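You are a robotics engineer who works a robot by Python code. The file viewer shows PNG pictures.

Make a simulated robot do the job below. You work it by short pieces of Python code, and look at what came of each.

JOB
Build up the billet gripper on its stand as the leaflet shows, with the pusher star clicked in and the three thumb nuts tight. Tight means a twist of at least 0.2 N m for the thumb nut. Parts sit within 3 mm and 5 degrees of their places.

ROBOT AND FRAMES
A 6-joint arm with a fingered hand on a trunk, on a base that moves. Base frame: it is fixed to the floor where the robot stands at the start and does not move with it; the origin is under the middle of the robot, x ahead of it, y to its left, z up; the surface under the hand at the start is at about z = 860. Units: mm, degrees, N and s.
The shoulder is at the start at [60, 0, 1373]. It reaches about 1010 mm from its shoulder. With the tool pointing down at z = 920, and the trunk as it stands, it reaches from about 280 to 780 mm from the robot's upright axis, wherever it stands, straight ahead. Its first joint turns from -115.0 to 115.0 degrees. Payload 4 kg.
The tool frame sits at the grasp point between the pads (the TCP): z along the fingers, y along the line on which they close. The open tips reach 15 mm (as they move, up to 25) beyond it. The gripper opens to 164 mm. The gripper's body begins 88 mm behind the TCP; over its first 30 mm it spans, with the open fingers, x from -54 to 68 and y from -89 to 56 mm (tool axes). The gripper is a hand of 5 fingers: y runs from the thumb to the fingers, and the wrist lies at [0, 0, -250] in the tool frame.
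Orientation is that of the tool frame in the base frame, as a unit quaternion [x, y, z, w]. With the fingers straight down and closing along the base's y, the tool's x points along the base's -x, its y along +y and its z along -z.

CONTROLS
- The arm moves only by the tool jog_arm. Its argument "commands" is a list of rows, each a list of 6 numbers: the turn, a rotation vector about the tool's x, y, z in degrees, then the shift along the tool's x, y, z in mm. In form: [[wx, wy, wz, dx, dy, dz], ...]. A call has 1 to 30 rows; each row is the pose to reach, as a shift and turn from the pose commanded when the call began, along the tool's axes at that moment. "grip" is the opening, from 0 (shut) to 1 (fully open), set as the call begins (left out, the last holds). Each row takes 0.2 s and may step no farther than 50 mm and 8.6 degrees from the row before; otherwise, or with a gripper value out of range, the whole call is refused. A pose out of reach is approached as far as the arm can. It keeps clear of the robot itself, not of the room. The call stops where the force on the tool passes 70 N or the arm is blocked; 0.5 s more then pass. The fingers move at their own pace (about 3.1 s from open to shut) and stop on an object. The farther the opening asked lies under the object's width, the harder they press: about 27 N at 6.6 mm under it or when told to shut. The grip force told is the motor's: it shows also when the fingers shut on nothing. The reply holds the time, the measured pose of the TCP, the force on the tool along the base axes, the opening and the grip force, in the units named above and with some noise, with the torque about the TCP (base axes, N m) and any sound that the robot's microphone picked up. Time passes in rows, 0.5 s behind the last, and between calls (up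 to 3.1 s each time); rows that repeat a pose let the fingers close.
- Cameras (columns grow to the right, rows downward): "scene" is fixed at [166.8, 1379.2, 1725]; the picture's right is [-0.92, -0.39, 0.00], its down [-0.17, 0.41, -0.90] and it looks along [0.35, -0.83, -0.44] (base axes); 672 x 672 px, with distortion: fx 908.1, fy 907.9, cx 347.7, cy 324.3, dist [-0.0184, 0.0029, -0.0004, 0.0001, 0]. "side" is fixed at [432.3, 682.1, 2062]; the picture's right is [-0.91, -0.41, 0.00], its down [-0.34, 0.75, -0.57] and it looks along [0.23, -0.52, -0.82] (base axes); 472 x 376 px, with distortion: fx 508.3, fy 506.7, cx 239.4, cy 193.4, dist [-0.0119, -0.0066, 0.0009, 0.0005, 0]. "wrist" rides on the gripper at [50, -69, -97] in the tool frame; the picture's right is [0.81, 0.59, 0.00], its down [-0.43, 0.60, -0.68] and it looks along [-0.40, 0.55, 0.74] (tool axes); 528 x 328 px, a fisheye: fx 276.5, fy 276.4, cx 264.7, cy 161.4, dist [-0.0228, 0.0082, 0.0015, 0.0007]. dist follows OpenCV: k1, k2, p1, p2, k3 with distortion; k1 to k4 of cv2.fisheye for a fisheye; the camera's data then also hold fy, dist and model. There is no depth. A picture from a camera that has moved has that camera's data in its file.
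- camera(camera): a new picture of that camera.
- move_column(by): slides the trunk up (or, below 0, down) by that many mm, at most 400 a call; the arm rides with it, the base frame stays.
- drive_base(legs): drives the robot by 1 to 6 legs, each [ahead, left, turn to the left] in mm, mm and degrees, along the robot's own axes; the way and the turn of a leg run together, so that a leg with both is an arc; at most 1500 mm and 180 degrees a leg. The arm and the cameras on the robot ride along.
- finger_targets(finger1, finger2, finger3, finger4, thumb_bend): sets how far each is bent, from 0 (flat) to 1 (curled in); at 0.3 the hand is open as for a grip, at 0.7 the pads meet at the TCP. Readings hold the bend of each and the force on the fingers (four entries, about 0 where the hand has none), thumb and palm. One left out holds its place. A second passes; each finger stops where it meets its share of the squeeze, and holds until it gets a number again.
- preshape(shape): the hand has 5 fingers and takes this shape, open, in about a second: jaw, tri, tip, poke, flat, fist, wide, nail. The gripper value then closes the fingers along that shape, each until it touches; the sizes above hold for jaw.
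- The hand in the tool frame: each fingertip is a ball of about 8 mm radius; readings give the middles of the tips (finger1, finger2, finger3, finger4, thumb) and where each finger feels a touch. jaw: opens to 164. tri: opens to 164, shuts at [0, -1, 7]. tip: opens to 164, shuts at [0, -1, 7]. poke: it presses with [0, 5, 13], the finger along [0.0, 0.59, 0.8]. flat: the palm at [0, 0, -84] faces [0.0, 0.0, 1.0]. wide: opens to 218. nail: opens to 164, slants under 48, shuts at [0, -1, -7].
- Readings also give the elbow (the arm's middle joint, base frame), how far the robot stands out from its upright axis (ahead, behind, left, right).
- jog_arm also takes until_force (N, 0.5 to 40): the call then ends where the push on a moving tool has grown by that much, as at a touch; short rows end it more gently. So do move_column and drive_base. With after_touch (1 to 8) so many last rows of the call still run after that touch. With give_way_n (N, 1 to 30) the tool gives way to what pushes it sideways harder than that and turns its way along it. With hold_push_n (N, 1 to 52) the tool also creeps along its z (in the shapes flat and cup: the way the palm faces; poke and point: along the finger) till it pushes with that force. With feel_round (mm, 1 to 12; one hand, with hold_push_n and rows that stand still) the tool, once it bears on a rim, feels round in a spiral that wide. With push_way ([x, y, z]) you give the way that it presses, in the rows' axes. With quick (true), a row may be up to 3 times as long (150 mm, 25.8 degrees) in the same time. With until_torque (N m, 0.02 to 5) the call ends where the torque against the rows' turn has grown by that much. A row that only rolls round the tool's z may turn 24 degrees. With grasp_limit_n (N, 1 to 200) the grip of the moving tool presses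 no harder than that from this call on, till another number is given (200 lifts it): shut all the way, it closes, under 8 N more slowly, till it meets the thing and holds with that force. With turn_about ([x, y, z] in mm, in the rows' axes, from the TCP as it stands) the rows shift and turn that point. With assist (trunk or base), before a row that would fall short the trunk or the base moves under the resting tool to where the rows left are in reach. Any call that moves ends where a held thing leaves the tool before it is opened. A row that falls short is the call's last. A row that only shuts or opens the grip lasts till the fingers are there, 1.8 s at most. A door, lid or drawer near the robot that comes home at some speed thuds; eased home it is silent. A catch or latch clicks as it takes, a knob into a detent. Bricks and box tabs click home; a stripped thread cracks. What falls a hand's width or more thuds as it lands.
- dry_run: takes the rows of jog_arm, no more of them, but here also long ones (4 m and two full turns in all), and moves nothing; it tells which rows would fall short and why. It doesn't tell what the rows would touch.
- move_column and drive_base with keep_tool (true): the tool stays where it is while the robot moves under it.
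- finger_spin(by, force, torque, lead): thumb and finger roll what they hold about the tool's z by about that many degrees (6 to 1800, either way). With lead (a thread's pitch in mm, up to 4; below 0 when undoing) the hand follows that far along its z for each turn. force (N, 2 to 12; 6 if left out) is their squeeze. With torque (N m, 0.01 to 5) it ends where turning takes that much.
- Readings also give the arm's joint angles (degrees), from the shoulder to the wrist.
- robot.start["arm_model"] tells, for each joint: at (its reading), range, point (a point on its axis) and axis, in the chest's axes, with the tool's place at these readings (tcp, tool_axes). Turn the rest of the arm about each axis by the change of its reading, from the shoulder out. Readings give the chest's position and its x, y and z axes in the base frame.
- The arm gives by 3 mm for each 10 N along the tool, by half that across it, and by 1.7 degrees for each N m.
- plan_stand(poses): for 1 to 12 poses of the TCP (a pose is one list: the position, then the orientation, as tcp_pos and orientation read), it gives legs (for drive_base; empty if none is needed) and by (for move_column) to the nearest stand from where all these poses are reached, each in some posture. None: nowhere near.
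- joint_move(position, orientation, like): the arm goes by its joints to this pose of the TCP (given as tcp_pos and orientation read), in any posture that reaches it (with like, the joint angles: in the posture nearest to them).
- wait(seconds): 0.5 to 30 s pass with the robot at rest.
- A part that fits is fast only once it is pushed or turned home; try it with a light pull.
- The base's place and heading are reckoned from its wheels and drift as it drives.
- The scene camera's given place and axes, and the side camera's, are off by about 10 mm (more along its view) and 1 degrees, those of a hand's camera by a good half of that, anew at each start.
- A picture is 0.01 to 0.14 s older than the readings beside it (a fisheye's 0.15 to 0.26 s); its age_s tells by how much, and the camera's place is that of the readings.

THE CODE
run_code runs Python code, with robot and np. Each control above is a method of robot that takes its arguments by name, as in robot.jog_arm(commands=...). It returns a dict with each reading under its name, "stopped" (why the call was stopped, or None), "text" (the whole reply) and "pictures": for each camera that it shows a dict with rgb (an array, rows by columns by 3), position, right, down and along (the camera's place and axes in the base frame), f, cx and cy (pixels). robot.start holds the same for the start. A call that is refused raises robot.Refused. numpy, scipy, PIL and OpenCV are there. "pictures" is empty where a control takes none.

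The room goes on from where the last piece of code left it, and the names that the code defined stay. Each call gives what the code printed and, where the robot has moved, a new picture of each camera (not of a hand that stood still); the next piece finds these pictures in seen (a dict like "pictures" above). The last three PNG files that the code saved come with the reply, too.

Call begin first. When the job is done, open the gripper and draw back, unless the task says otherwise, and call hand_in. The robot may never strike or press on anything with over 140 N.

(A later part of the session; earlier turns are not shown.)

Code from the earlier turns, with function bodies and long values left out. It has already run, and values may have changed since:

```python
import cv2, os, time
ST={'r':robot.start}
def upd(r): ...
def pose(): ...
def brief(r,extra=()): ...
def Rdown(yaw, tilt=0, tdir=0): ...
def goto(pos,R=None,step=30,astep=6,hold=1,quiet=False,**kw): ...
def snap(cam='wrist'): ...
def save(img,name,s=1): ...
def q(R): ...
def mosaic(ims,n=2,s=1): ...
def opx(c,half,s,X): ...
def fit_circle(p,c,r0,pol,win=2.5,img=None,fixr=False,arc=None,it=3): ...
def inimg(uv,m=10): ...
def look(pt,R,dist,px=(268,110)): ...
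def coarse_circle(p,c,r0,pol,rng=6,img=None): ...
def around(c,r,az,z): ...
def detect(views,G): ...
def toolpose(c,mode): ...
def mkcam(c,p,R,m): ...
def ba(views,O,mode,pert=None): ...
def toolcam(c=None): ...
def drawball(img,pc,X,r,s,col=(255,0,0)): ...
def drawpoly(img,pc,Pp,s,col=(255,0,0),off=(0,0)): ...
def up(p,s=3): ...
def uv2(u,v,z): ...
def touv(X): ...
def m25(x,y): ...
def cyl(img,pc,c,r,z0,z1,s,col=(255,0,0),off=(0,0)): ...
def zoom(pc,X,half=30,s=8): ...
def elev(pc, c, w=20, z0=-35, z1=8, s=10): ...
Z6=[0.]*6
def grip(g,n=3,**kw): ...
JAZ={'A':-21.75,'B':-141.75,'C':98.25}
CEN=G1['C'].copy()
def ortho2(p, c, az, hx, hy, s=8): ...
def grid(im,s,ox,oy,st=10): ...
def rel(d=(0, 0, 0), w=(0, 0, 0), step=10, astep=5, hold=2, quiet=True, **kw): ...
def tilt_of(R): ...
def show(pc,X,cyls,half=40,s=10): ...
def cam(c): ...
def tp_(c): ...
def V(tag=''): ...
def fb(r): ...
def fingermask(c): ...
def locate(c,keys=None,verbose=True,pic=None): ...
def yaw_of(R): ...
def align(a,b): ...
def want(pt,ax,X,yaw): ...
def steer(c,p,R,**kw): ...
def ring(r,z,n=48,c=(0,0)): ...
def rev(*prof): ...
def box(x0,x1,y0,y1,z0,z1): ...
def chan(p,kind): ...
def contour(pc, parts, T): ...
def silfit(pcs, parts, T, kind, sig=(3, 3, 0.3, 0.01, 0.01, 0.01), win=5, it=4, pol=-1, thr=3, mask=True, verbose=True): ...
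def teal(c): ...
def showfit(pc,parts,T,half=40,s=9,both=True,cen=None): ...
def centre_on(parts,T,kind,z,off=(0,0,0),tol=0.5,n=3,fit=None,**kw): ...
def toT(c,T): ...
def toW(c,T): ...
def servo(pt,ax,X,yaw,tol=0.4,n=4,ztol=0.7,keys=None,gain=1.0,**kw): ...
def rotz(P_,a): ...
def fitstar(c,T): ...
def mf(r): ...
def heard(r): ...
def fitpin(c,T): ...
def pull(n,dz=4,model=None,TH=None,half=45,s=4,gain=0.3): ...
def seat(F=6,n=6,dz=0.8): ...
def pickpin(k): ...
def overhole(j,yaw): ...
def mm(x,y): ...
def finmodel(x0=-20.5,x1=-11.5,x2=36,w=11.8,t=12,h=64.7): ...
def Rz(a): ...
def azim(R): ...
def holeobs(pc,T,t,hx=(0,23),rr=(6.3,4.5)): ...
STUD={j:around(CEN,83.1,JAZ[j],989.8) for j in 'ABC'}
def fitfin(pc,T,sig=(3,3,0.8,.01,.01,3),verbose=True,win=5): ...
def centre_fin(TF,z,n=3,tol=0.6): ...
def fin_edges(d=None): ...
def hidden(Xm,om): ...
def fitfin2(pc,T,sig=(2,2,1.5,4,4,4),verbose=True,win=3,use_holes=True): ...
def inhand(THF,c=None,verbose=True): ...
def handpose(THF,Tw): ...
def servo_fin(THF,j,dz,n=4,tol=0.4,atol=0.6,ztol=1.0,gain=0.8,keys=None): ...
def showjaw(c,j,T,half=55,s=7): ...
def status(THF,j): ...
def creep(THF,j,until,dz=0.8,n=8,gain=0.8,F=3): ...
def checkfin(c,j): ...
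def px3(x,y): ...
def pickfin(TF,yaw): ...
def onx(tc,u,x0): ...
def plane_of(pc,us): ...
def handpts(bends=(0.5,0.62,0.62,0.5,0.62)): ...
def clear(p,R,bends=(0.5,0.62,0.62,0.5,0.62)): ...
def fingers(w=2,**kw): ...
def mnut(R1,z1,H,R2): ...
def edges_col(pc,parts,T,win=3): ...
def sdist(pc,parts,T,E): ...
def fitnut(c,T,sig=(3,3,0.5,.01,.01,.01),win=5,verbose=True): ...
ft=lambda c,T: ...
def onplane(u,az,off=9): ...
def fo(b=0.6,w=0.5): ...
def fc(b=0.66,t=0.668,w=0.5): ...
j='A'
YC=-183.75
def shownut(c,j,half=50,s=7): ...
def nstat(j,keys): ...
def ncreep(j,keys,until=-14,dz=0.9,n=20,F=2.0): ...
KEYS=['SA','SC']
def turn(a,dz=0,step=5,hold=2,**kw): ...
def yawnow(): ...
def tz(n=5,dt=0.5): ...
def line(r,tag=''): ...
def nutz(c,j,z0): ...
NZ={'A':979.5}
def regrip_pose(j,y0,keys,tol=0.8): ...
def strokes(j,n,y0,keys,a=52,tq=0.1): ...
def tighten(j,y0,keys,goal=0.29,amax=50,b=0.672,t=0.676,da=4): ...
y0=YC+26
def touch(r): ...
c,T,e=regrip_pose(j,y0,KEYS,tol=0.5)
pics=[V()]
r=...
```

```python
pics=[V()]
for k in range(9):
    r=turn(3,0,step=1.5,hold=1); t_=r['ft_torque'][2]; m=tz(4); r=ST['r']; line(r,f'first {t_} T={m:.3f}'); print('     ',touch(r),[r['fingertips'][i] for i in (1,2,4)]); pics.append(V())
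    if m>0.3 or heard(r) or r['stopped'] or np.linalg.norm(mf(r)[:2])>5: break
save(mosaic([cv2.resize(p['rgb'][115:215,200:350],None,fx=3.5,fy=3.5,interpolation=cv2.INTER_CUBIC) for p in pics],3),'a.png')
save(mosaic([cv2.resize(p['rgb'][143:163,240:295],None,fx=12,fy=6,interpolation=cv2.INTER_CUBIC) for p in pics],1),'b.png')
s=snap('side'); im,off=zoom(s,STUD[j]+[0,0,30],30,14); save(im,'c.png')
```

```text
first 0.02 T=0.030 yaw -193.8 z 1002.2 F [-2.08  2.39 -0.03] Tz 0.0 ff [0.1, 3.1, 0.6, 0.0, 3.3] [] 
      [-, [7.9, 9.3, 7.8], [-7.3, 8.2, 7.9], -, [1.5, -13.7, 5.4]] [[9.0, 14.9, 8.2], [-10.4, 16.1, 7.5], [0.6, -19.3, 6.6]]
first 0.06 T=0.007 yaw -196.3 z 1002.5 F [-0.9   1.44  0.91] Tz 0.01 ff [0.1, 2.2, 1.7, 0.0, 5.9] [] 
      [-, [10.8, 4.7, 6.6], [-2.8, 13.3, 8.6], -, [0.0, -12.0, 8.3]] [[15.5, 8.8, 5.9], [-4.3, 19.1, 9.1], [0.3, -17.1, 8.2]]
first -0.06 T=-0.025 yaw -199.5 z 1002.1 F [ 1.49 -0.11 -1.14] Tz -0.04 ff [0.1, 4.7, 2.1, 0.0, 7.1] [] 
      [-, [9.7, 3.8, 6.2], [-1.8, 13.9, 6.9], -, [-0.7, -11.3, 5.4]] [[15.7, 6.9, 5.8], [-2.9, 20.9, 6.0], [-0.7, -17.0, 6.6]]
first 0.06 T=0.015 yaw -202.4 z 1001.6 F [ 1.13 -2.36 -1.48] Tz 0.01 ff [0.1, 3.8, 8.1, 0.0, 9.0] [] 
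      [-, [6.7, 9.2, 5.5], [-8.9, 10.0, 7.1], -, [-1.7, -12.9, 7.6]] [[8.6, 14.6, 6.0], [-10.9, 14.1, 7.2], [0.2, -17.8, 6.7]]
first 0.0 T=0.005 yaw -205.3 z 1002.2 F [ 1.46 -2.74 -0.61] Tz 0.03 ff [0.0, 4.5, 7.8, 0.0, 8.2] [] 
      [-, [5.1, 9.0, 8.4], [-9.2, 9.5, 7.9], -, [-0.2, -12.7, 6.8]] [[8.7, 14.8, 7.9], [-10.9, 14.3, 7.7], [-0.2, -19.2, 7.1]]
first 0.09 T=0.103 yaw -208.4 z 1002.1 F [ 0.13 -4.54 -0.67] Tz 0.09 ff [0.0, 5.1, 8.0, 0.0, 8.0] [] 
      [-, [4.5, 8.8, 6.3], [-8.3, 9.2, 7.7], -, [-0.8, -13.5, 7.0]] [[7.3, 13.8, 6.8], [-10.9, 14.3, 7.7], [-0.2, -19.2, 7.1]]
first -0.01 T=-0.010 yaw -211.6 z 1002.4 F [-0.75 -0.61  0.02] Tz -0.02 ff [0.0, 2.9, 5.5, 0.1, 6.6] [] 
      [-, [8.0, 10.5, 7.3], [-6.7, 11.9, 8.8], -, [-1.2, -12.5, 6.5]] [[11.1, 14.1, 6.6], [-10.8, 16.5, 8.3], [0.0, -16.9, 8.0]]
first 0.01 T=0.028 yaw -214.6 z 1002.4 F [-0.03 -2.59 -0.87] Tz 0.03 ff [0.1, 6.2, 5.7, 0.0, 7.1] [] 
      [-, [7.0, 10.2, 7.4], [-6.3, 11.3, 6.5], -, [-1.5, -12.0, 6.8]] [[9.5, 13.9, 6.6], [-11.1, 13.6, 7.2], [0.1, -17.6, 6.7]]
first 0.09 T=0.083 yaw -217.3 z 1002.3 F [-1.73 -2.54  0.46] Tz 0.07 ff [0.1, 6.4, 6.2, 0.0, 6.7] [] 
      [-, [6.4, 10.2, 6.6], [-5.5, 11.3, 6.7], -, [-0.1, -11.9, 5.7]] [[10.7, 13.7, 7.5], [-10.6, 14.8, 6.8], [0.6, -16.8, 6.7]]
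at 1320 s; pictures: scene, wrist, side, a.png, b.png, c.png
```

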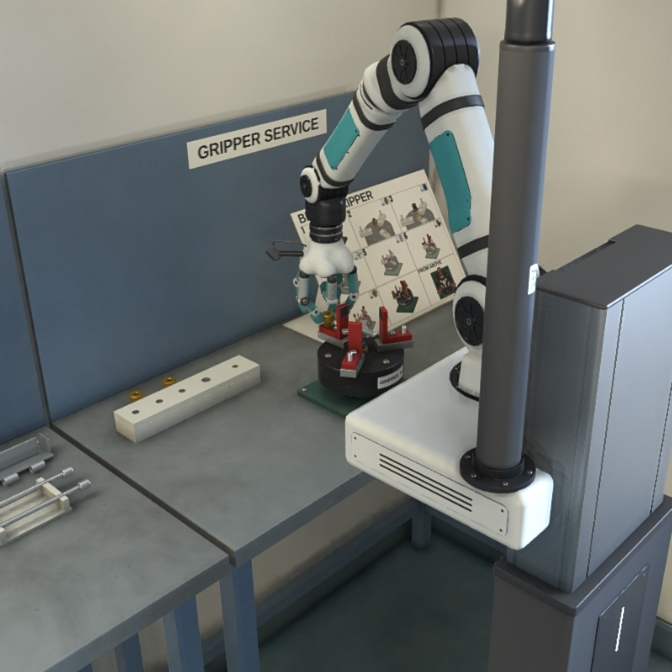

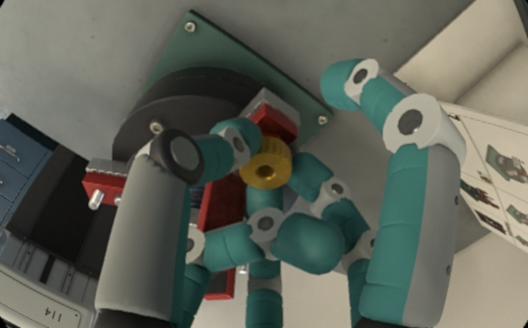

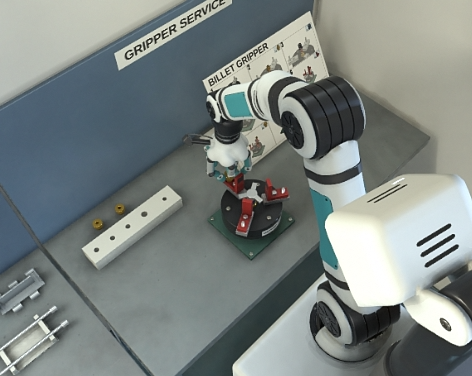

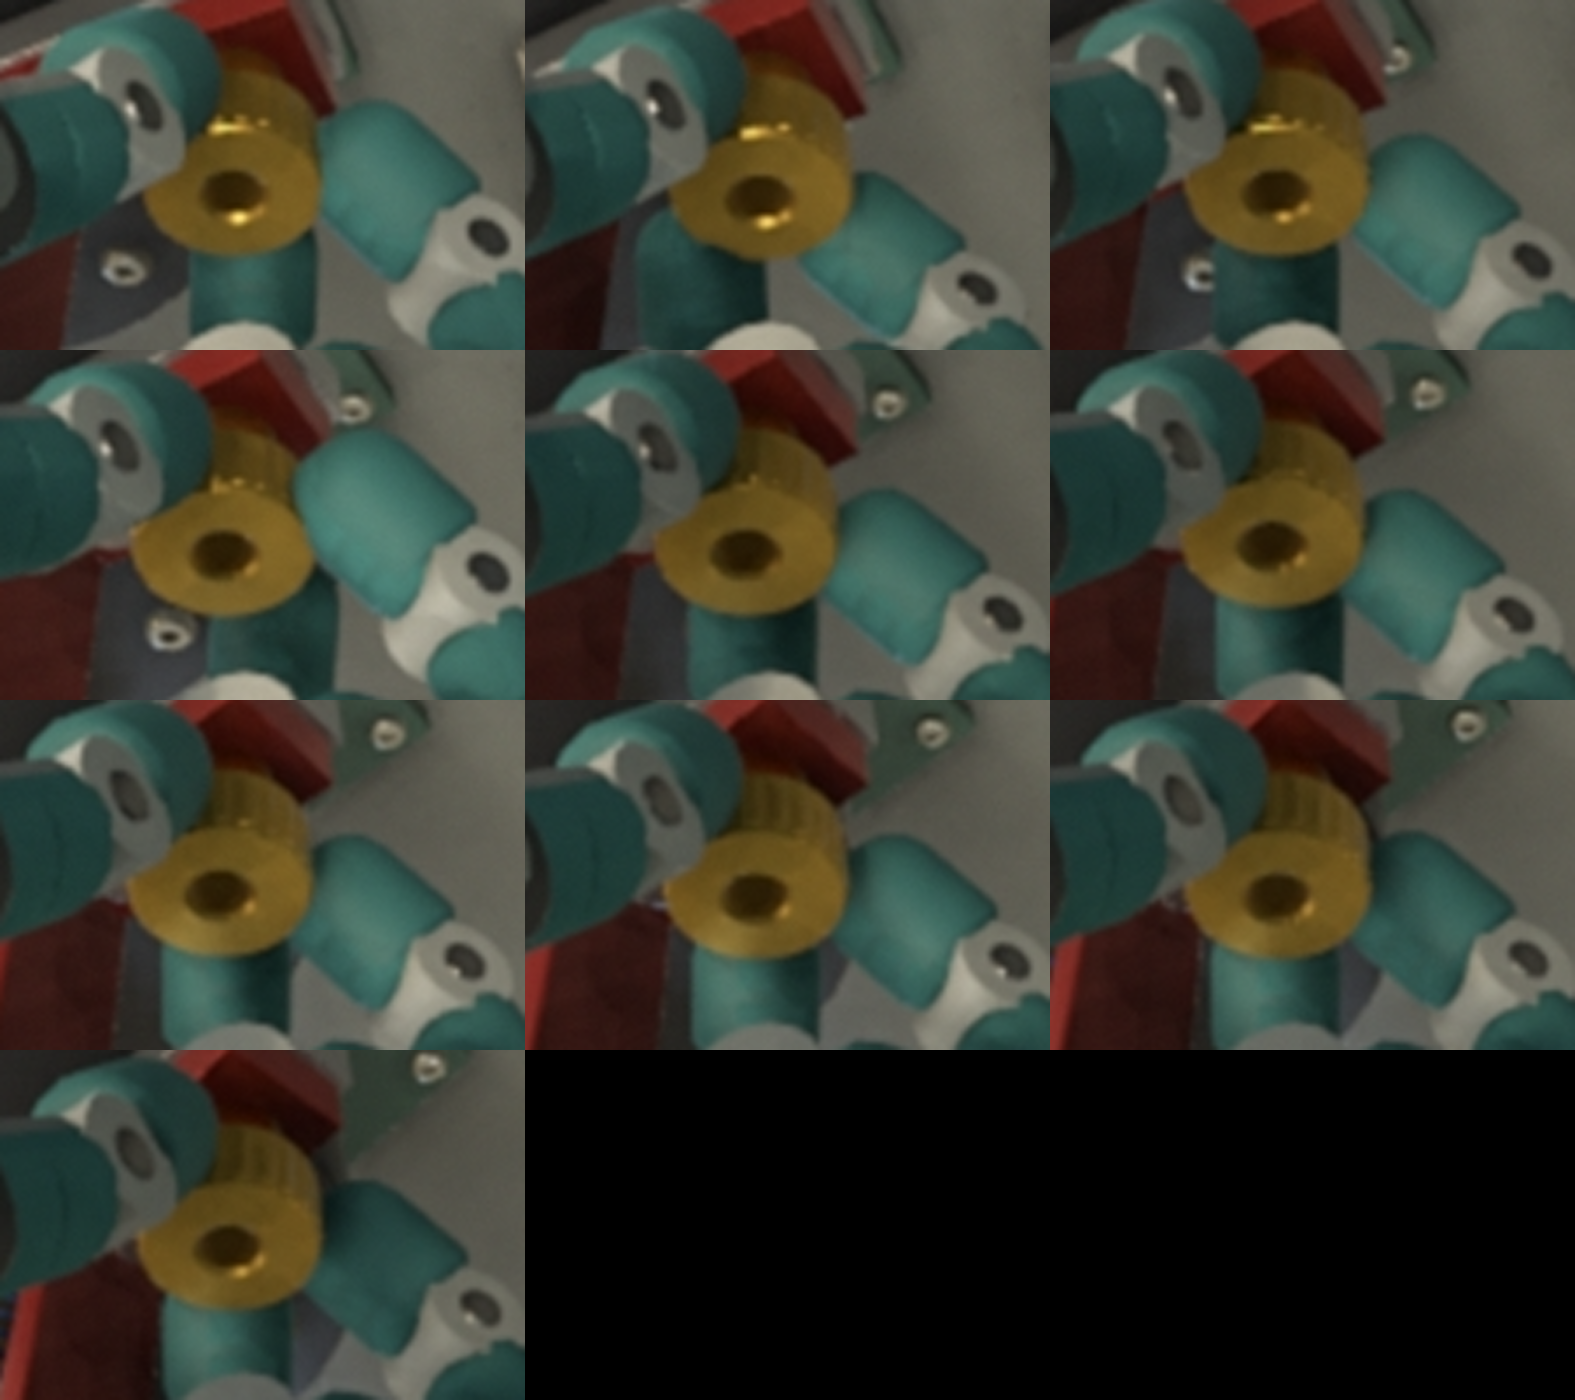

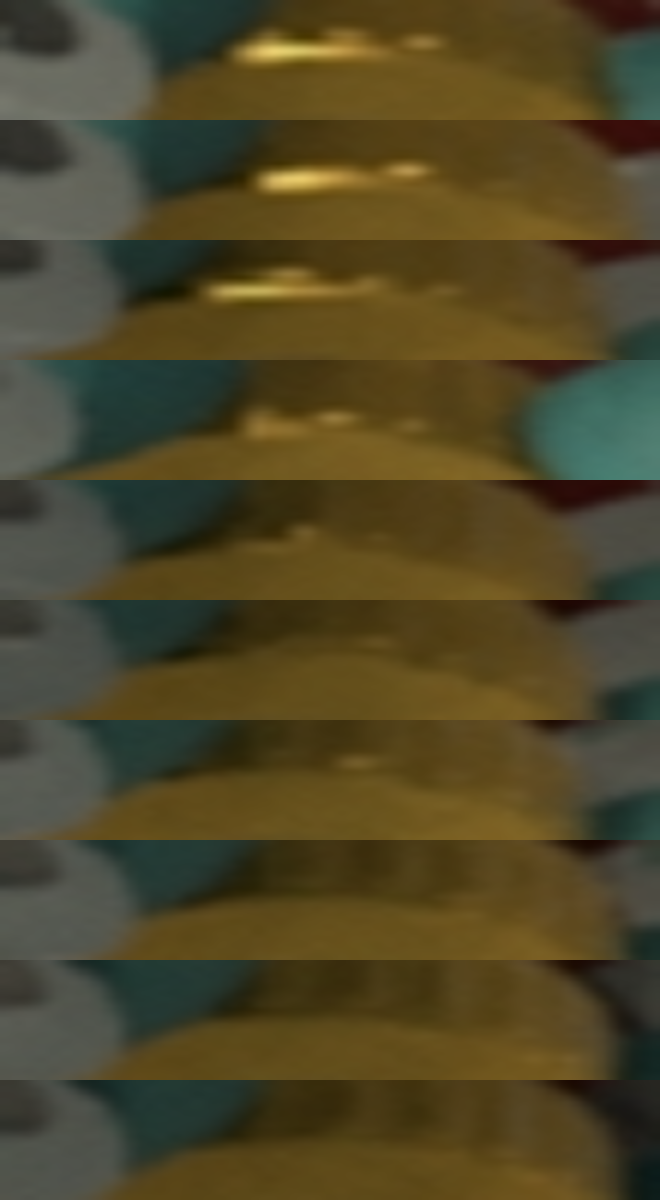

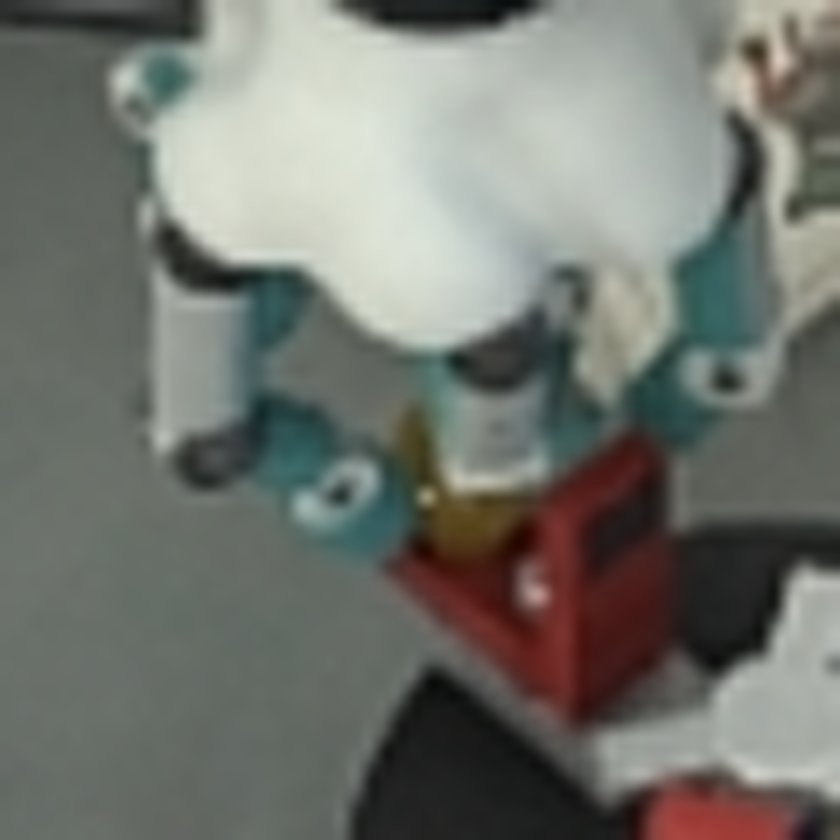

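```python
r=fo(0.6,0.5); r=turn(yawnow()-YC,step=8); 
r=rel([0,0,90],step=10,until_force=4); brief(r)
r=fingers(2,finger4=0.4,finger2=0.5,finger3=0.5,thumb_bend=0.5)
r=upd(robot.preshape(shape='tip')); r=grip(0.2,n=14,grasp_limit_n=200); print(r['fingertips'],r['bend'])
r=grip(0,n=12); print(r['fingertips'],r['bend'],r['finger forces'],r['finger_force'])
r=upd(robot.wait(seconds=3)); print(r['fingertips'],r['bend'],r['finger forces'],r['finger_force'])
r=grip(0.22,n=8); print(r['fingertips'],r['grip_width'])
```

```text
t=1326.7 pos=[789.6, -20.9, 1091.8] q=[0.999, -0.036, -0.001, -0.003] F=[0.3, 0.3, 0.3] T=[-0.02, -0.03, 0.0] w=36.9 ff=0.1 stop=None mean force: [0.02, 0.46, 0.09] | joints allow a turn about the tool's z of: [110.0, -220.0]
[[111.8, -36.2, -9.7], [13.2, 20.2, 7.3], [-14.0, 21.0, 5.7], [-111.0, -36.1, -9.2], [0.1, -25.1, 6.1]] [0.0, 0.62, 0.62, 0.0, 0.62]
[[89.1, -29.1, 6.3], [5.4, 3.2, 9.9], [-5.9, 4.3, 9.0], [-95.0, -30.7, 3.8], [-0.4, -2.8, 4.7]] [0.27, 0.67, 0.69, 0.2, 0.7] [0.0, 0.1, 0.1, 0.1, 0.0, 0.0] 27.2
[[89.1, -29.1, 6.3], [5.4, 3.2, 9.9], [-5.9, 4.3, 9.0], [-95.0, -30.7, 3.8], [-0.4, -2.8, 4.7]] [0.27, 0.67, 0.69, 0.2, 0.7] [0.0, 0.0, 0.0, 0.1, 0.0, 0.1] 27.0
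[[112.9, -37.8, -12.3], [15.8, 20.9, 6.6], [-15.9, 20.8, 7.1], [-109.5, -35.2, -6.6], [0.6, -25.9, 7.8]] 35.2
at 1345 s; pictures: scene, wrist, side
```

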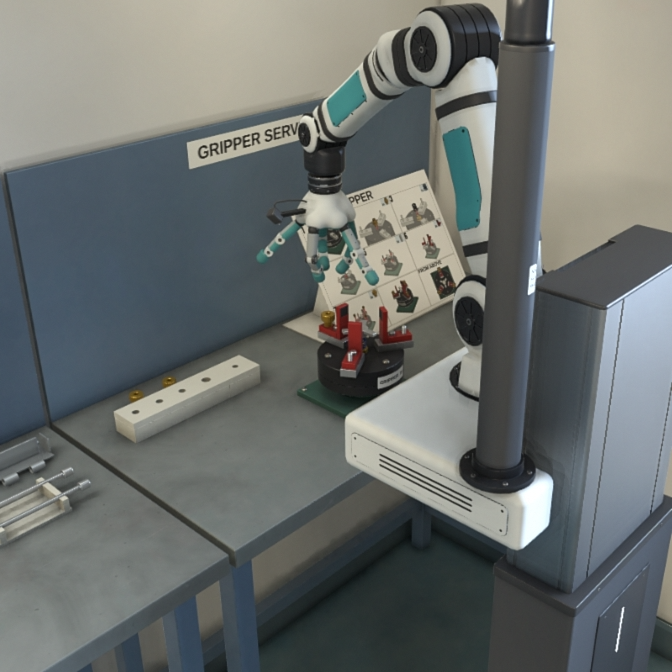

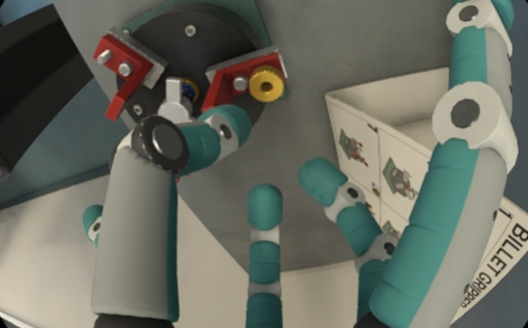

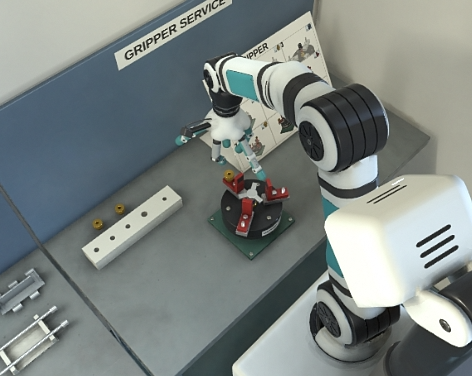

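```python
for g in (0.16,0.118,0.08,0.04,0.02,0.0,0.22):
    r=grip(g,n=8); r=upd(robot.wait(seconds=1)); print(g,r['fingertips'][0],r['fingertips'][3],r['fingertips'][4],r['bend'],r['finger_force'],r['grip_width'])
for sh in ('tri','nail','jaw'):
    r=upd(robot.preshape(shape=sh))
    for g in (0.22,0.118):
        r=grip(g,n=16); print(sh,g,r['fingertips'],r['bend'],r['grip_width'])
```

```text
0.16 [112.9, -37.8, -12.3] [-109.5, -35.2, -6.6] [0.0, -21.4, 7.1] [0.0, 0.64, 0.63, 0.08, 0.64] 0.0 25.6
0.118 [113.0, -36.3, -11.2] [-111.2, -35.8, -9.1] [0.3, -17.9, 6.5] [0.0, 0.65, 0.65, 0.0, 0.65] 0.0 20.0
0.08 [112.3, -37.7, -10.8] [-109.8, -35.9, -8.0] [-0.5, -15.2, 6.6] [0.0, 0.67, 0.67, 0.0, 0.66] 0.0 14.2
0.04 [112.7, -36.1, -10.8] [-107.9, -34.9, -6.2] [-0.2, -11.0, 7.4] [0.0, 0.68, 0.68, 0.09, 0.69] 0.3 6.2
0.02 [112.5, -36.2, -10.0] [-109.3, -35.0, -6.8] [0.5, -9.9, 7.0] [0.0, 0.68, 0.69, 0.08, 0.69] 0.0 2.9
0.0 [89.1, -29.3, 4.9] [-90.1, -28.7, 5.2] [-0.3, -2.4, 5.0] [0.28, 0.67, 0.68, 0.27, 0.7] 26.8 0.0
0.22 [112.6, -35.3, -11.2] [-112.1, -36.4, -10.7] [0.0, -26.1, 6.8] [0.0, 0.61, 0.61, 0.0, 0.62] 0.0 34.3
tri 0.22 [[111.7, -36.0, -10.7], [15.2, 20.2, 7.4], [-14.5, 21.6, 6.8], [-113.0, -36.3, -10.7], [0.5, -26.3, 6.6]] [0.0, 0.61, 0.61, 0.0, 0.61] 36.8
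tri 0.118 [[113.1, -35.4, -11.2], [9.5, 13.6, 7.0], [-10.4, 14.2, 7.9], [-113.0, -36.3, -10.7], [0.2, -18.3, 7.7]] [0.0, 0.66, 0.66, 0.0, 0.66] 17.6
nail 0.22 [[113.2, -36.9, -11.4], [15.2, 21.4, -7.7], [-14.8, 20.9, -7.8], [-110.7, -35.9, -8.9], [-0.4, -26.1, -6.7]] [0.0, 0.67, 0.66, 0.0, 0.55] 35.3
nail 0.118 [[110.5, -35.8, -8.5], [9.9, 13.5, -8.3], [-11.2, 14.7, -7.0], [-111.6, -36.3, -10.1], [-0.2, -17.9, -6.8]] [0.0, 0.71, 0.71, 0.0, 0.59] 19.6
jaw 0.22 [[25.4, -8.1, 6.2], [15.7, 20.3, 6.7], [-15.4, 21.6, 5.7], [-24.7, -8.3, 6.7], [0.1, -25.6, 7.0]] [0.61, 0.61, 0.61, 0.61, 0.61] 36.7
jaw 0.118 [[17.2, -6.2, 6.9], [9.5, 13.8, 5.9], [-10.3, 13.8, 6.6], [-17.2, -6.4, 7.2], [0.8, -18.4, 7.0]] [0.65, 0.66, 0.66, 0.65, 0.65] 19.6
at 1401 s; pictures: scene, wrist, side
```

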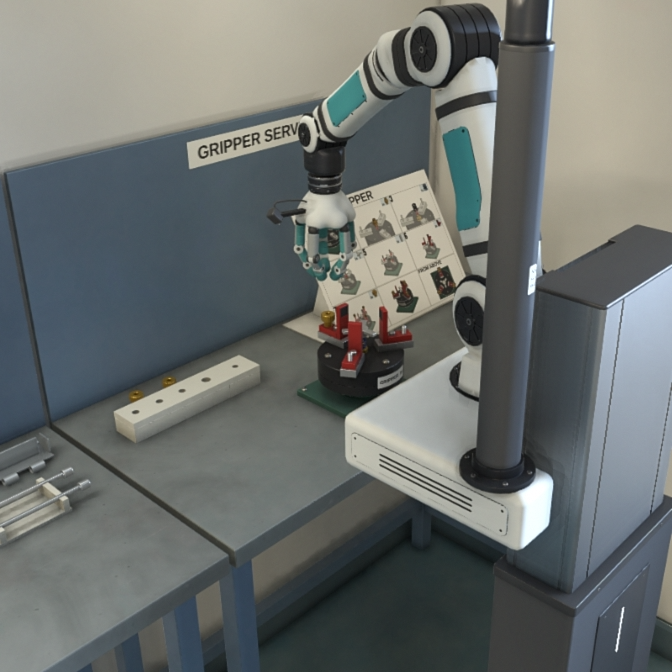

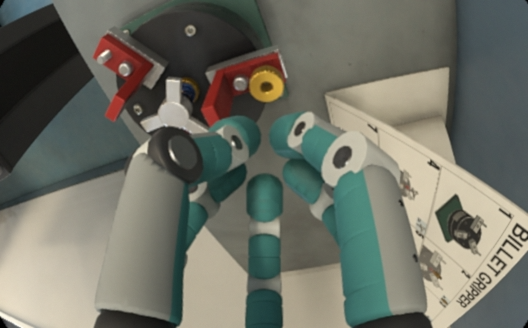

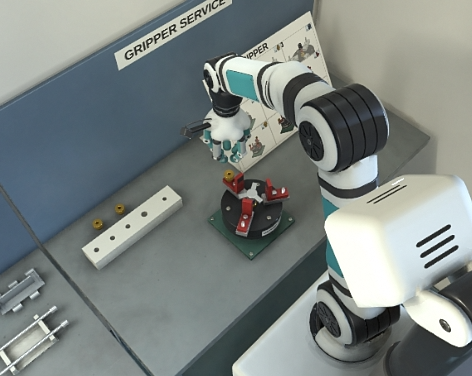

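```python
r=upd(robot.preshape(shape='tip')); r=grip(0.22,n=16)
def tipmodel(rt=26,idle=(117,-10)):
    P=[]
    for a in (-18,54,126,198,270):
        e=np.array([np.cos(np.radians(a)),np.sin(np.radians(a)),0])
        if a in(-18,198): J=[(idle[0],idle[1]),(idle[0]-12,idle[1]-21),(np.interp(idle[0],[94,117],[80,88]),-53),(44,-95),(42,-125)]
        else: J=[(rt,7),(rt+11,-13),(np.interp(rt,[12,25,49],[46,56,70.4]),-40),(44,-95),(42,-125)]
        J=[e*x+[0,0,z] for x,z in J]; rr=[9,9.5,11,13,15]
        for i in range(4):
            for t in np.linspace(0,1,7): P.append(np.r_[J[i]*(1-t)+J[i+1]*t,rr[i]*(1-t)+rr[i+1]*t,a])
    P.append([50,-69,-105,25,0])
    return np.array(P)
def boxd(X,lo,hi): return np.linalg.norm(np.maximum(np.maximum(np.array(lo)-X,X-np.array(hi)),0),axis=1)
def asmclear(p,R,H_,j):
    X=p+R.apply(H_[:,:3]); out={}
    for k in 'ABC':
        L=Rz(JAZ[k]).inv().apply(X-[CEN[0],CEN[1],0]); d=boxd(L,[37,-11.6,963],[48,11.6,1029])-H_[:,3]; i=d.argmin(); out['up'+k]=(round(d[i],1),int(H_[i,4]))
        if k!=j: d=boxd(L,[70,-13,963],[96,13,1007])-H_[:,3]; out['nut'+k]=round(d.min(),1)
    d=np.hypot(np.maximum(np.linalg.norm(X[:,:2]-CEN[:2],axis=1)-38,0),np.maximum(X[:,2]-998,0))-H_[:,3]; out['star']=round(d.min(),1)
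    return out
GP=np.array([0,0,7.])
def tiltpose(j,psi,tau=16,zg=996.3,which=4):
    yaw=(JAZ[j]+198 if which==4 else JAZ[j]-18)+psi
    R=Rdown(yaw,tau,JAZ[j]+180+psi); return np.r_[STUD[j][:2],zg]-R.apply(GP),R
for psi in (36,30,20,10,0,-10,-20,-30,-36):
    p,R=tiltpose('A',psi); print(psi,asmclear(p,R,tipmodel(),'A'),'| drooped',asmclear(p,R,tipmodel(20,(94,5)),'A'))
p,R=tiltpose('A',0); print((p+R.apply(ST['r']['fingertips'])).round(1))
```

```text
36 {'upA': (np.float64(5.5), 270), 'upB': (np.float64(15.6), 198), 'nutB': np.float64(33.8), 'upC': (np.float64(48.5), 270), 'nutC': np.float64(75.1), 'star': np.float64(17.1)} | drooped {'upA': (np.float64(8.2), 270), 'upB': (np.float64(14.8), 198), 'nutB': np.float64(31.8), 'upC': (np.float64(51.7), 270), 'nutC': np.float64(78.7), 'star': np.float64(20.9)}
30 {'upA': (np.float64(8.1), 270), 'upB': (np.float64(8.6), 198), 'nutB': np.float64(33.3), 'upC': (np.float64(53.1), 270), 'nutC': np.float64(78.0), 'star': np.float64(19.4)} | drooped {'upA': (np.float64(10.8), 270), 'upB': (np.float64(6.5), 198), 'nutB': np.float64(31.4), 'upC': (np.float64(55.8), 270), 'nutC': np.float64(81.4), 'star': np.float64(18.1)}
20 {'upA': (np.float64(12.4), 270), 'upB': (np.float64(6.9), 198), 'nutB': np.float64(38.7), 'upC': (np.float64(56.9), 198), 'nutC': np.float64(84.0), 'star': np.float64(23.5)} | drooped {'upA': (np.float64(14.4), 270), 'upB': (np.float64(1.1), 198), 'nutB': np.float64(37.1), 'upC': (np.float64(54.1), 198), 'nutC': np.float64(87.1), 'star': np.float64(17.1)}
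10 {'upA': (np.float64(16.9), 270), 'upB': (np.float64(9.4), 198), 'nutB': np.float64(47.8), 'upC': (np.float64(39.0), 198), 'nutC': np.float64(76.3), 'star': np.float64(27.8)} | drooped {'upA': (np.float64(17.7), 270), 'upB': (np.float64(11.8), 198), 'nutB': np.float64(47.5), 'upC': (np.float64(38.8), 198), 'nutC': np.float64(73.6), 'star': np.float64(17.1)}
0 {'upA': (np.float64(21.4), 270), 'upB': (np.float64(21.9), 198), 'nutB': np.float64(60.5), 'upC': (np.float64(21.9), 198), 'nutC': np.float64(60.5), 'star': np.float64(32.3)} | drooped {'upA': (np.float64(19.5), 198), 'upB': (np.float64(24.6), 198), 'nutB': np.float64(59.8), 'upC': (np.float64(24.6), 198), 'nutC': np.float64(59.8), 'star': np.float64(17.1)}
-10 {'upA': (np.float64(16.9), 126), 'upB': (np.float64(39.0), 198), 'nutB': np.float64(76.3), 'upC': (np.float64(9.4), 198), 'nutC': np.float64(47.8), 'star': np.float64(27.8)} | drooped {'upA': (np.float64(17.7), 126), 'upB': (np.float64(38.8), 198), 'nutB': np.float64(73.6), 'upC': (np.float64(11.8), 198), 'nutC': np.float64(47.5), 'star': np.float64(17.1)}
-20 {'upA': (np.float64(12.4), 126), 'upB': (np.float64(56.9), 198), 'nutB': np.float64(84.0), 'upC': (np.float64(6.9), 198), 'nutC': np.float64(38.7), 'star': np.float64(23.5)} | drooped {'upA': (np.float64(14.4), 126), 'upB': (np.float64(54.1), 198), 'nutB': np.float64(87.1), 'upC': (np.float64(1.1), 198), 'nutC': np.float64(37.1), 'star': np.float64(17.1)}
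-30 {'upA': (np.float64(8.1), 126), 'upB': (np.float64(53.1), 126), 'nutB': np.float64(78.0), 'upC': (np.float64(8.6), 198), 'nutC': np.float64(33.3), 'star': np.float64(19.4)} | drooped {'upA': (np.float64(10.8), 126), 'upB': (np.float64(55.8), 126), 'nutB': np.float64(81.4), 'upC': (np.float64(6.5), 198), 'nutC': np.float64(31.4), 'star': np.float64(18.1)}
-36 {'upA': (np.float64(5.5), 126), 'upB': (np.float64(48.5), 126), 'nutB': np.float64(75.1), 'upC': (np.float64(15.6), 198), 'nutC': np.float64(33.8), 'star': np.float64(17.1)} | drooped {'upA': (np.float64(8.2), 126), 'upB': (np.float64(51.7), 126), 'nutB': np.float64(78.7), 'upC': (np.float64(14.8), 198), 'nutC': np.float64(31.8), 'star': np.float64(20.9)}
[[ 904.9    7.8  987.1]
 [ 800.8  -43.   991.5]
 [ 771.9  -41.2  998.8]
 [ 686.8   20.1 1046.6]
 [ 790.9    5.9  998.5]]
at 1408 s; pictures: scene, wrist, side
```

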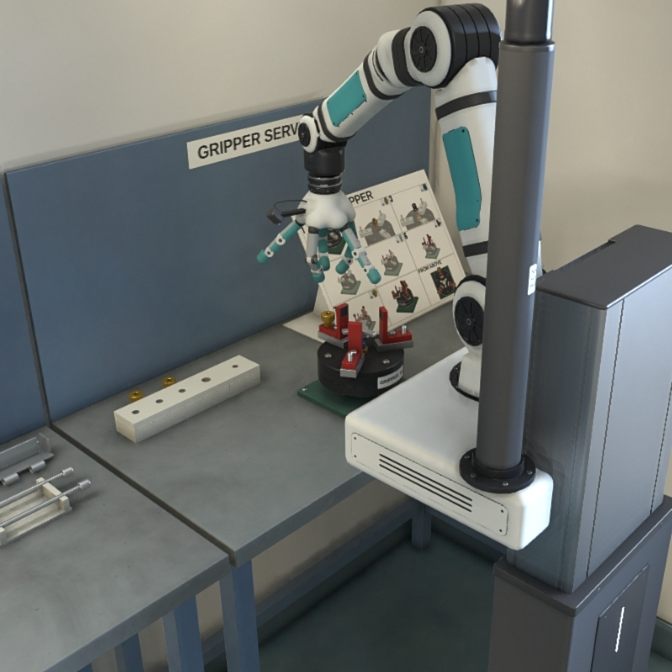

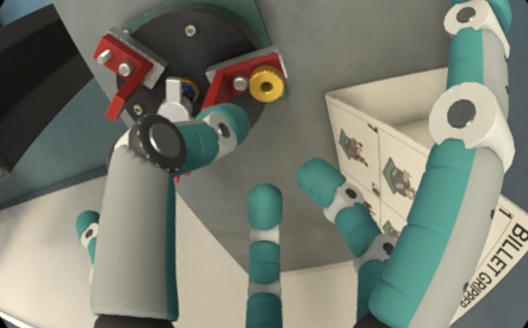

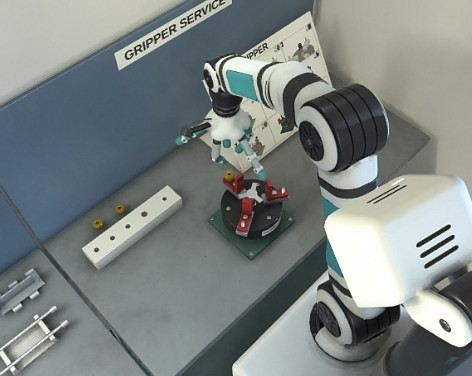

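```python
def gerr(j,c,zg=996.3): return np.r_[STUD[j][:2],zg]-(c['P']+c['RT'].apply(GP))
def centre_g(j,keys,zg=996.3,n=3,tol=0.6):
    for i in range(n+1):
        c=locate(V(),keys=keys,verbose=False); e=gerr(j,c,zg); print('  g err',e)
        if i==n or (np.linalg.norm(e[:2])<tol and abs(e[2])<0.8): break
        r=rel(e*(1 if np.linalg.norm(e)>3 else 0.7),step=3,until_force=3)
        if r['stopped']: break
    return c
p,R=tiltpose('A',33)
r=goto(p+[0,0,70],R,astep=4); r=goto(p+[0,0,25],R,step=6,hold=2,until_force=3)
c=locate(V(),pic='l.png')
c=centre_g('A',['SA','SC','P0'],996.3+16,n=1)
c=centre_g('A',['SA','SC','P0'])
print('zero',tz(5)); fb(ST['r'])
for g in (0.17,0.15,0.135,0.118):
    r=grip(g,n=6); line(r,f'g={g}'); print('    ',r['grip_width'],r['finger_force'],r['fingertips'],touch(r))
save(up(V(),2),'a.png')
```

```text
t=1410.0 pos=[788.4, -20.3, 1073.1] q=[0.958, 0.25, -0.139, -0.01] F=[-0.6, 0.6, 0.4] T=[0.03, 0.03, 0.01] w=36.0 ff=0.1 stop=None joints allow a turn about the tool's z of: [130.0, -200.0]
t=1412.4 pos=[790.3, -20.7, 1028.8] q=[0.958, 0.249, -0.139, -0.01] F=[0.1, 0.1, -0.8] T=[-0.01, -0.01, 0.01] w=36.0 ff=0.0 stop=None mean force: [-0.27, -0.07, -0.4] | joints allow a turn about the tool's z of: [130.0, -200.0]
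loc ['SC'] corr [ 0.02 -0.57  0.14 -0.02  0.01  0.04] res 0.04 P [ 790.39  -20.79 1028.37] tilt [  2.93 -15.51] yaw -151.45
  g err [-0.29  0.39 -9.33]
  g err [-0.55  0.59 -0.03]
  g err [ -0.54   0.57 -16.04]
  g err [-1.11 -0.57 -0.18]
  g err [-0.07 -0.13  0.49]
zero 0.008
   w 36.0 ff [0.1, 0.0, 0.0, 0.0, 0.0, 0.0] tips [[14.5, 21.6, 6.1], [-15.3, 21.4, 6.7], [0.6, -26.9, 6.9]] ['mean force: [-0.23, 0.43, 0.44]'] None
g=0.17 yaw -151.5 z 1002.3 F [-0.09  0.06 -0.01] Tz 0.01 ff [0.0, 0.0, 0.0, 0.0, 0.0] [] 
     28.6 0.1 [[112.7, -36.2, -11.1], [12.9, 17.9, 7.0], [-12.6, 18.3, 5.7], [-111.8, -35.5, -9.1], [-0.4, -22.3, 5.6]] 
g=0.15 yaw -151.5 z 1002.1 F [ 0.4  -0.31 -0.05] Tz -0.01 ff [0.0, 3.2, 2.7, 0.0, 4.2] [] 
     25.5 6.2 [[96.5, -31.0, 1.5], [10.4, 14.2, 6.4], [-11.0, 15.0, 6.7], [-95.0, -31.0, 2.8], [0.6, -18.4, 5.6]] [-, [9.8, 9.8, 7.1], [-8.1, 9.6, 5.4], -, [0.4, -13.3, 4.0]]
g=0.135 yaw -151.5 z 1002.5 F [ 0.65 -0.75 -0.1 ] Tz -0.02 ff [0.0, 7.9, 7.0, 0.1, 11.5] [] 
     26.0 16.0 [[99.8, -31.7, 0.4], [10.4, 15.2, 6.7], [-10.7, 14.7, 5.3], [-88.6, -28.6, 4.4], [0.9, -18.2, 5.5]] [-, [8.6, 10.5, 7.0], [-8.1, 10.3, 4.7], -, [-0.9, -12.9, 4.6]]
g=0.118 yaw -151.4 z 1002.4 F [ 1.34 -0.64 -0.1 ] Tz -0.02 ff [0.0, 12.7, 12.4, 0.0, 20.5] [] 
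     25.3 24.5 [[99.8, -31.7, 0.4], [9.7, 15.5, 5.1], [-10.0, 14.5, 4.8], [-88.6, -28.6, 4.4], [0.9, -18.2, 5.5]] [-, [7.6, 9.3, 5.9], [-8.2, 9.3, 4.7], -, [-1.5, -13.6, 5.0]]
at 1426 s; pictures: scene, wrist, side, l.png, a.png
```

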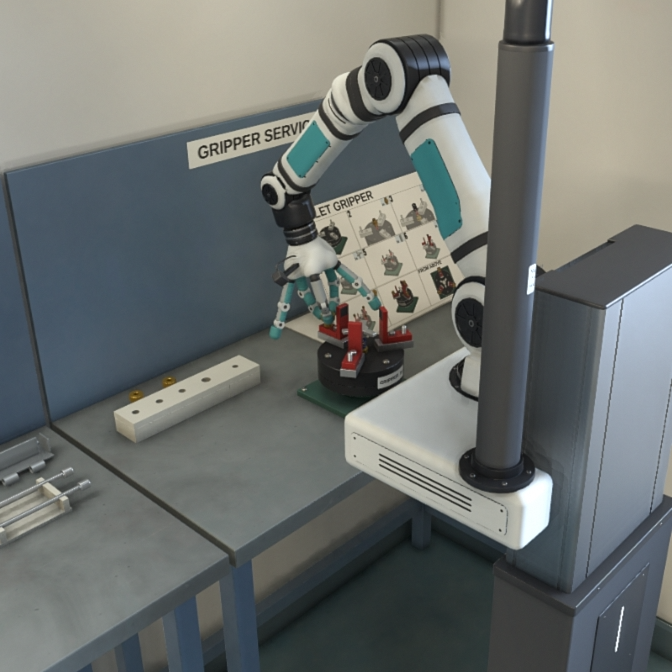

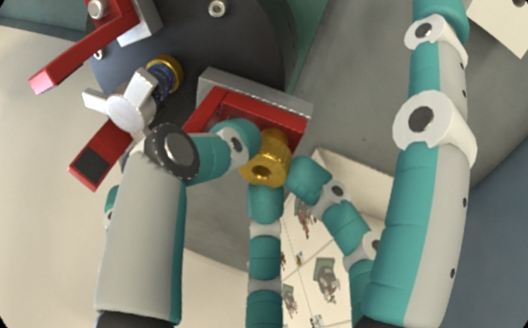

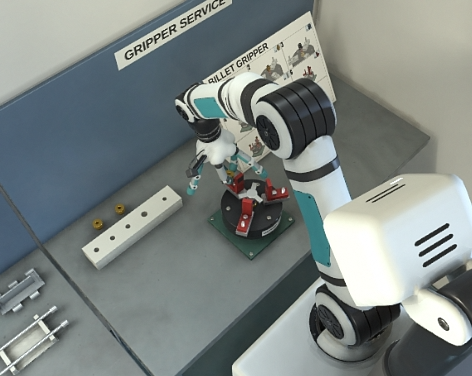

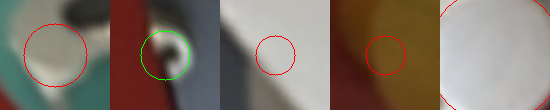

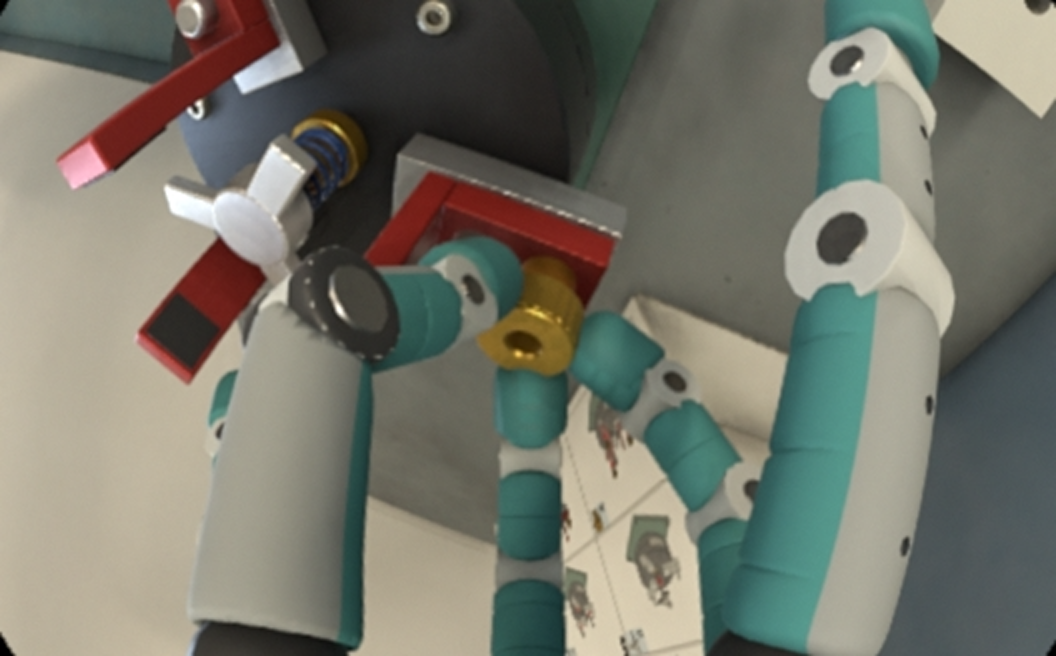

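```python
def vturn(a,step=1.5,hold=1,**kw):
    ax=pose()[1].inv().apply([0,0,-1]); n=int(np.ceil(abs(a)/step-1e-6))
    rows=[list(map(float,np.r_[ax*a*(i+1)/n,0,0,0])) for i in range(n)]; rows+=[rows[-1]]*hold
    return upd(robot.jog_arm(commands=rows,turn_about=[0.,0.,7.],**kw))
def ramp(n,goal=0.29,da=3,pic=True):
    pics=[V()]; tot=0
    for k in range(n):
        r=vturn(da); tot+=da; t_=r['ft_torque'][2]; m=tz(4); r=ST['r']; line(r,f'{tot} first {t_} T={m:.3f}'); print('     ',touch(r),r['fingertips'][3]); pics.append(V())
        if m>goal or heard(r) or r['stopped'] or np.linalg.norm(mf(r)[:2])>7: break
    if pic:
        save(mosaic([cv2.resize(p['rgb'][115:215,200:350],None,fx=3,fy=3,interpolation=cv2.INTER_CUBIC) for p in pics],3),'a.png')
    return tot,m
tot,m=ramp(7)
```

```text
3 first 0.0 T=-0.015 yaw -154.2 z 1002.5 F [ 2.   -1.34 -0.01] Tz 0.02 ff [0.0, 12.4, 13.0, 0.1, 19.9] [] 
      [-, [8.0, 8.9, 5.3], [-8.1, 10.1, 4.9], -, [-1.1, -13.3, 4.2]] [-88.6, -28.6, 4.4]
6 first 0.0 T=0.015 yaw -157.1 z 1002.7 F [ 4.27 -1.05 -0.01] Tz 0.02 ff [0.0, 11.1, 13.6, 0.0, 18.7] [] 
      [-, [8.7, 8.8, 6.0], [-8.3, 9.9, 5.4], -, [-2.0, -13.3, 5.5]] [-88.6, -28.6, 4.4]
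9 first 0.05 T=0.103 yaw -159.8 z 1002.5 F [ 4.85 -1.66 -0.24] Tz 0.1 ff [0.1, 10.8, 15.6, 0.1, 19.1] [] 
      [-, [7.9, 8.6, 5.7], [-7.8, 10.0, 4.9], -, [-1.1, -13.0, 4.8]] [-88.6, -28.6, 4.4]
12 first 0.16 T=0.172 yaw -162.6 z 1002.8 F [ 5.51 -3.74 -0.05] Tz 0.18 ff [0.0, 9.0, 16.4, 0.1, 16.2] [] 
      [-, [6.5, 8.9, 5.8], [-9.1, 10.3, 5.9], -, [-0.5, -13.8, 5.2]] [-88.6, -28.6, 4.4]
15 first 0.22 T=0.215 yaw -165.6 z 1003.2 F [ 7.14 -2.92  0.26] Tz 0.2 ff [0.1, 7.6, 17.2, 0.0, 17.1] [] 
      [-, [6.1, 9.7, 6.3], [-8.3, 9.6, 4.6], -, [-0.4, -12.5, 5.6]] [-88.6, -28.6, 4.4]
at 1440 s; pictures: scene, wrist, side, a.png
```

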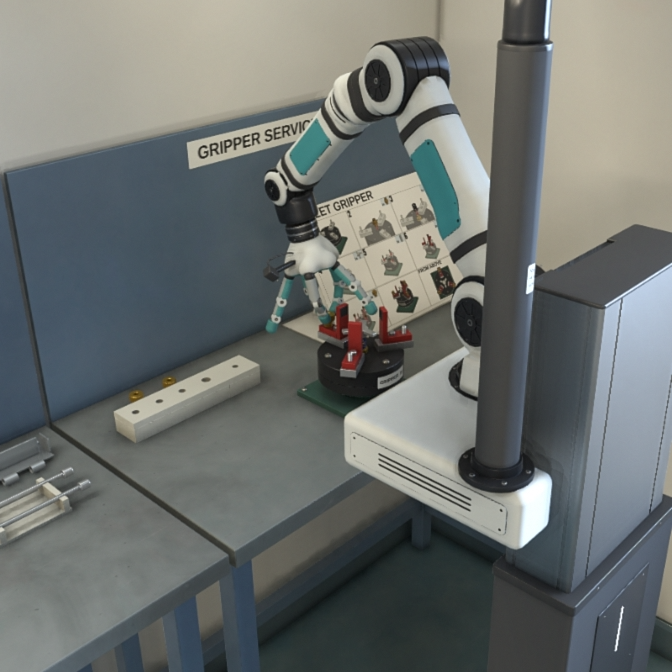

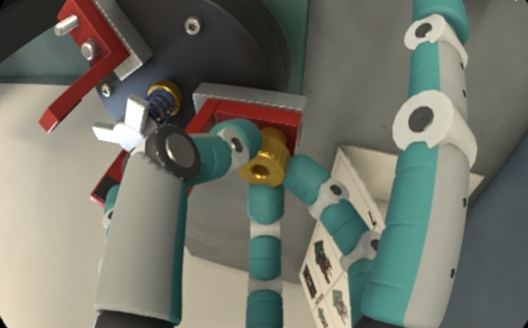

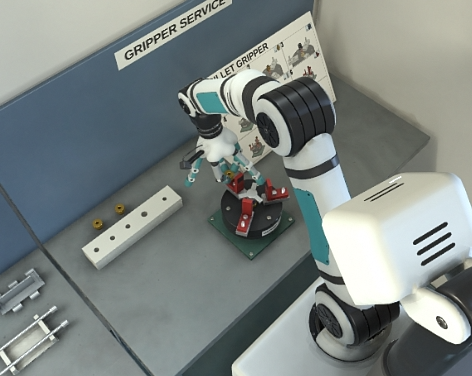

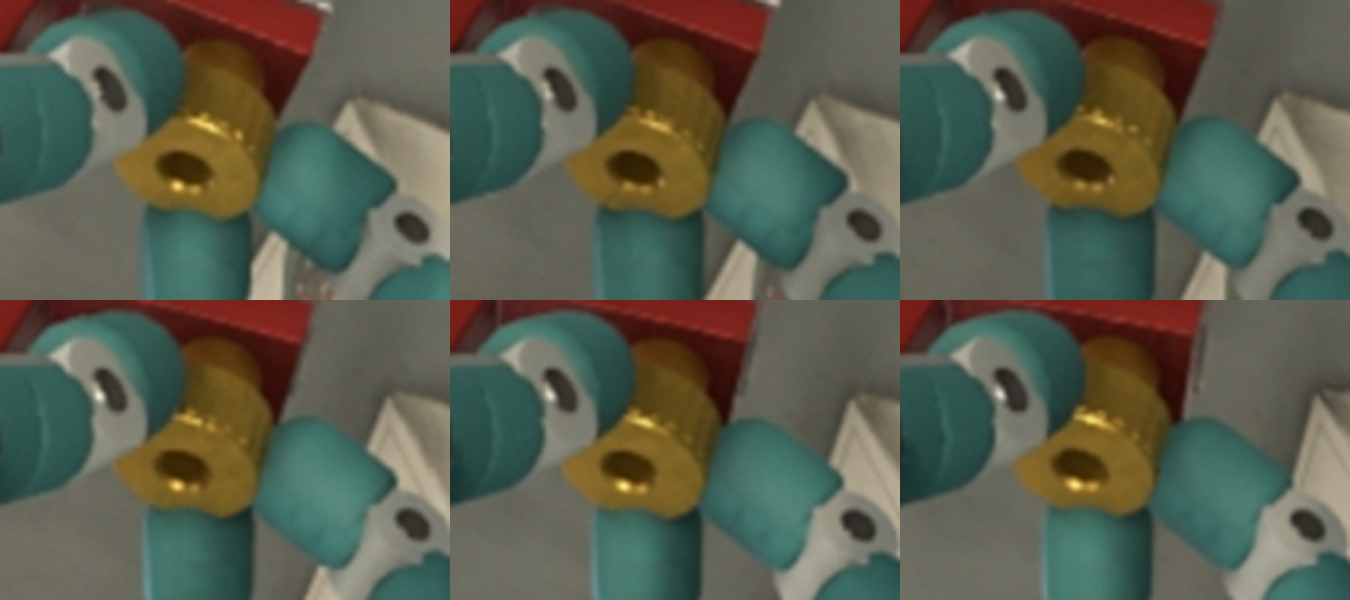

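```python
print(ST['r']['tcp_pos'])
r=rel([1.0,-0.4,0],hold=2); line(r,f'T={tz(4)}'); print(r['tcp_pos'])
tot,m=ramp(6)
print(tz(8))
```

```text
[791.7, -20.7, 1003.2]
T=0.215 yaw -165.6 z 1003.0 F [ 4.38 -1.07 -0.08] Tz 0.26 ff [0.0, 6.5, 16.7, 0.0, 17.8] [] 
[791.9, -20.8, 1003.0]
3 first 0.26 T=0.215 yaw -168.6 z 1002.5 F [ 3.29 -1.55 -0.4 ] Tz 0.22 ff [0.1, 6.0, 17.9, 0.1, 19.3] [] 
      [-, [5.5, 8.3, 7.2], [-8.1, 9.9, 4.3], -, [-1.0, -13.0, 5.0]] [-88.6, -28.6, 4.4]
6 first 0.26 T=0.268 yaw -171.7 z 1002.7 F [ 2.18 -1.61  0.05] Tz 0.27 ff [0.0, 5.0, 18.4, 0.1, 19.6] [] 
      [-, [6.1, 7.2, 6.7], [-9.7, 9.7, 5.3], -, [-0.4, -13.4, 4.2]] [-88.6, -28.6, 4.4]
9 first 0.11 T=0.043 yaw -175.4 z 1004.7 F [2.64 3.82 5.12] Tz -0.03 ff [0.0, 1.4, 5.9, 0.0, 1.4] [] 
      [-, [5.8, 10.6, 8.5], [-4.5, -1.9, 6.2], -, [-0.1, -11.2, 5.7]] [-96.5, -31.0, 1.3]
12 first 0.0 T=-0.010 yaw -178.4 z 1006.7 F [1.85 2.39 7.59] Tz 0.01 ff [0.1, 2.8, 7.0, 0.0, 2.0] [] 
      [-, [5.9, 9.8, 8.8], [-5.6, -0.3, 6.4], -, [0.0, -11.3, 6.8]] [-101.8, -32.2, -2.2]
15 first 0.01 T=0.020 yaw -180.9 z 1007.9 F [4.14 3.23 7.57] Tz 0.01 ff [0.0, 2.1, 8.4, 0.1, 1.1] [] 
      [-, [6.7, 9.5, 8.7], [-4.8, 2.0, 7.3], -, [0.7, -10.8, 7.6]] [-106.5, -33.9, -5.4]
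18 first 0.0 T=0.005 yaw -184.2 z 1008.1 F [3.82 3.38 6.31] Tz 0.01 ff [0.0, 1.9, 7.3, 0.0, 0.8] [] 
      [-, [7.0, 11.2, 9.1], [-4.4, 2.6, 6.7], -, [1.0, -11.2, 7.3]] [-111.0, -36.3, -9.3]
0.011
at 1465 s; pictures: scene, wrist, side, a.png
```

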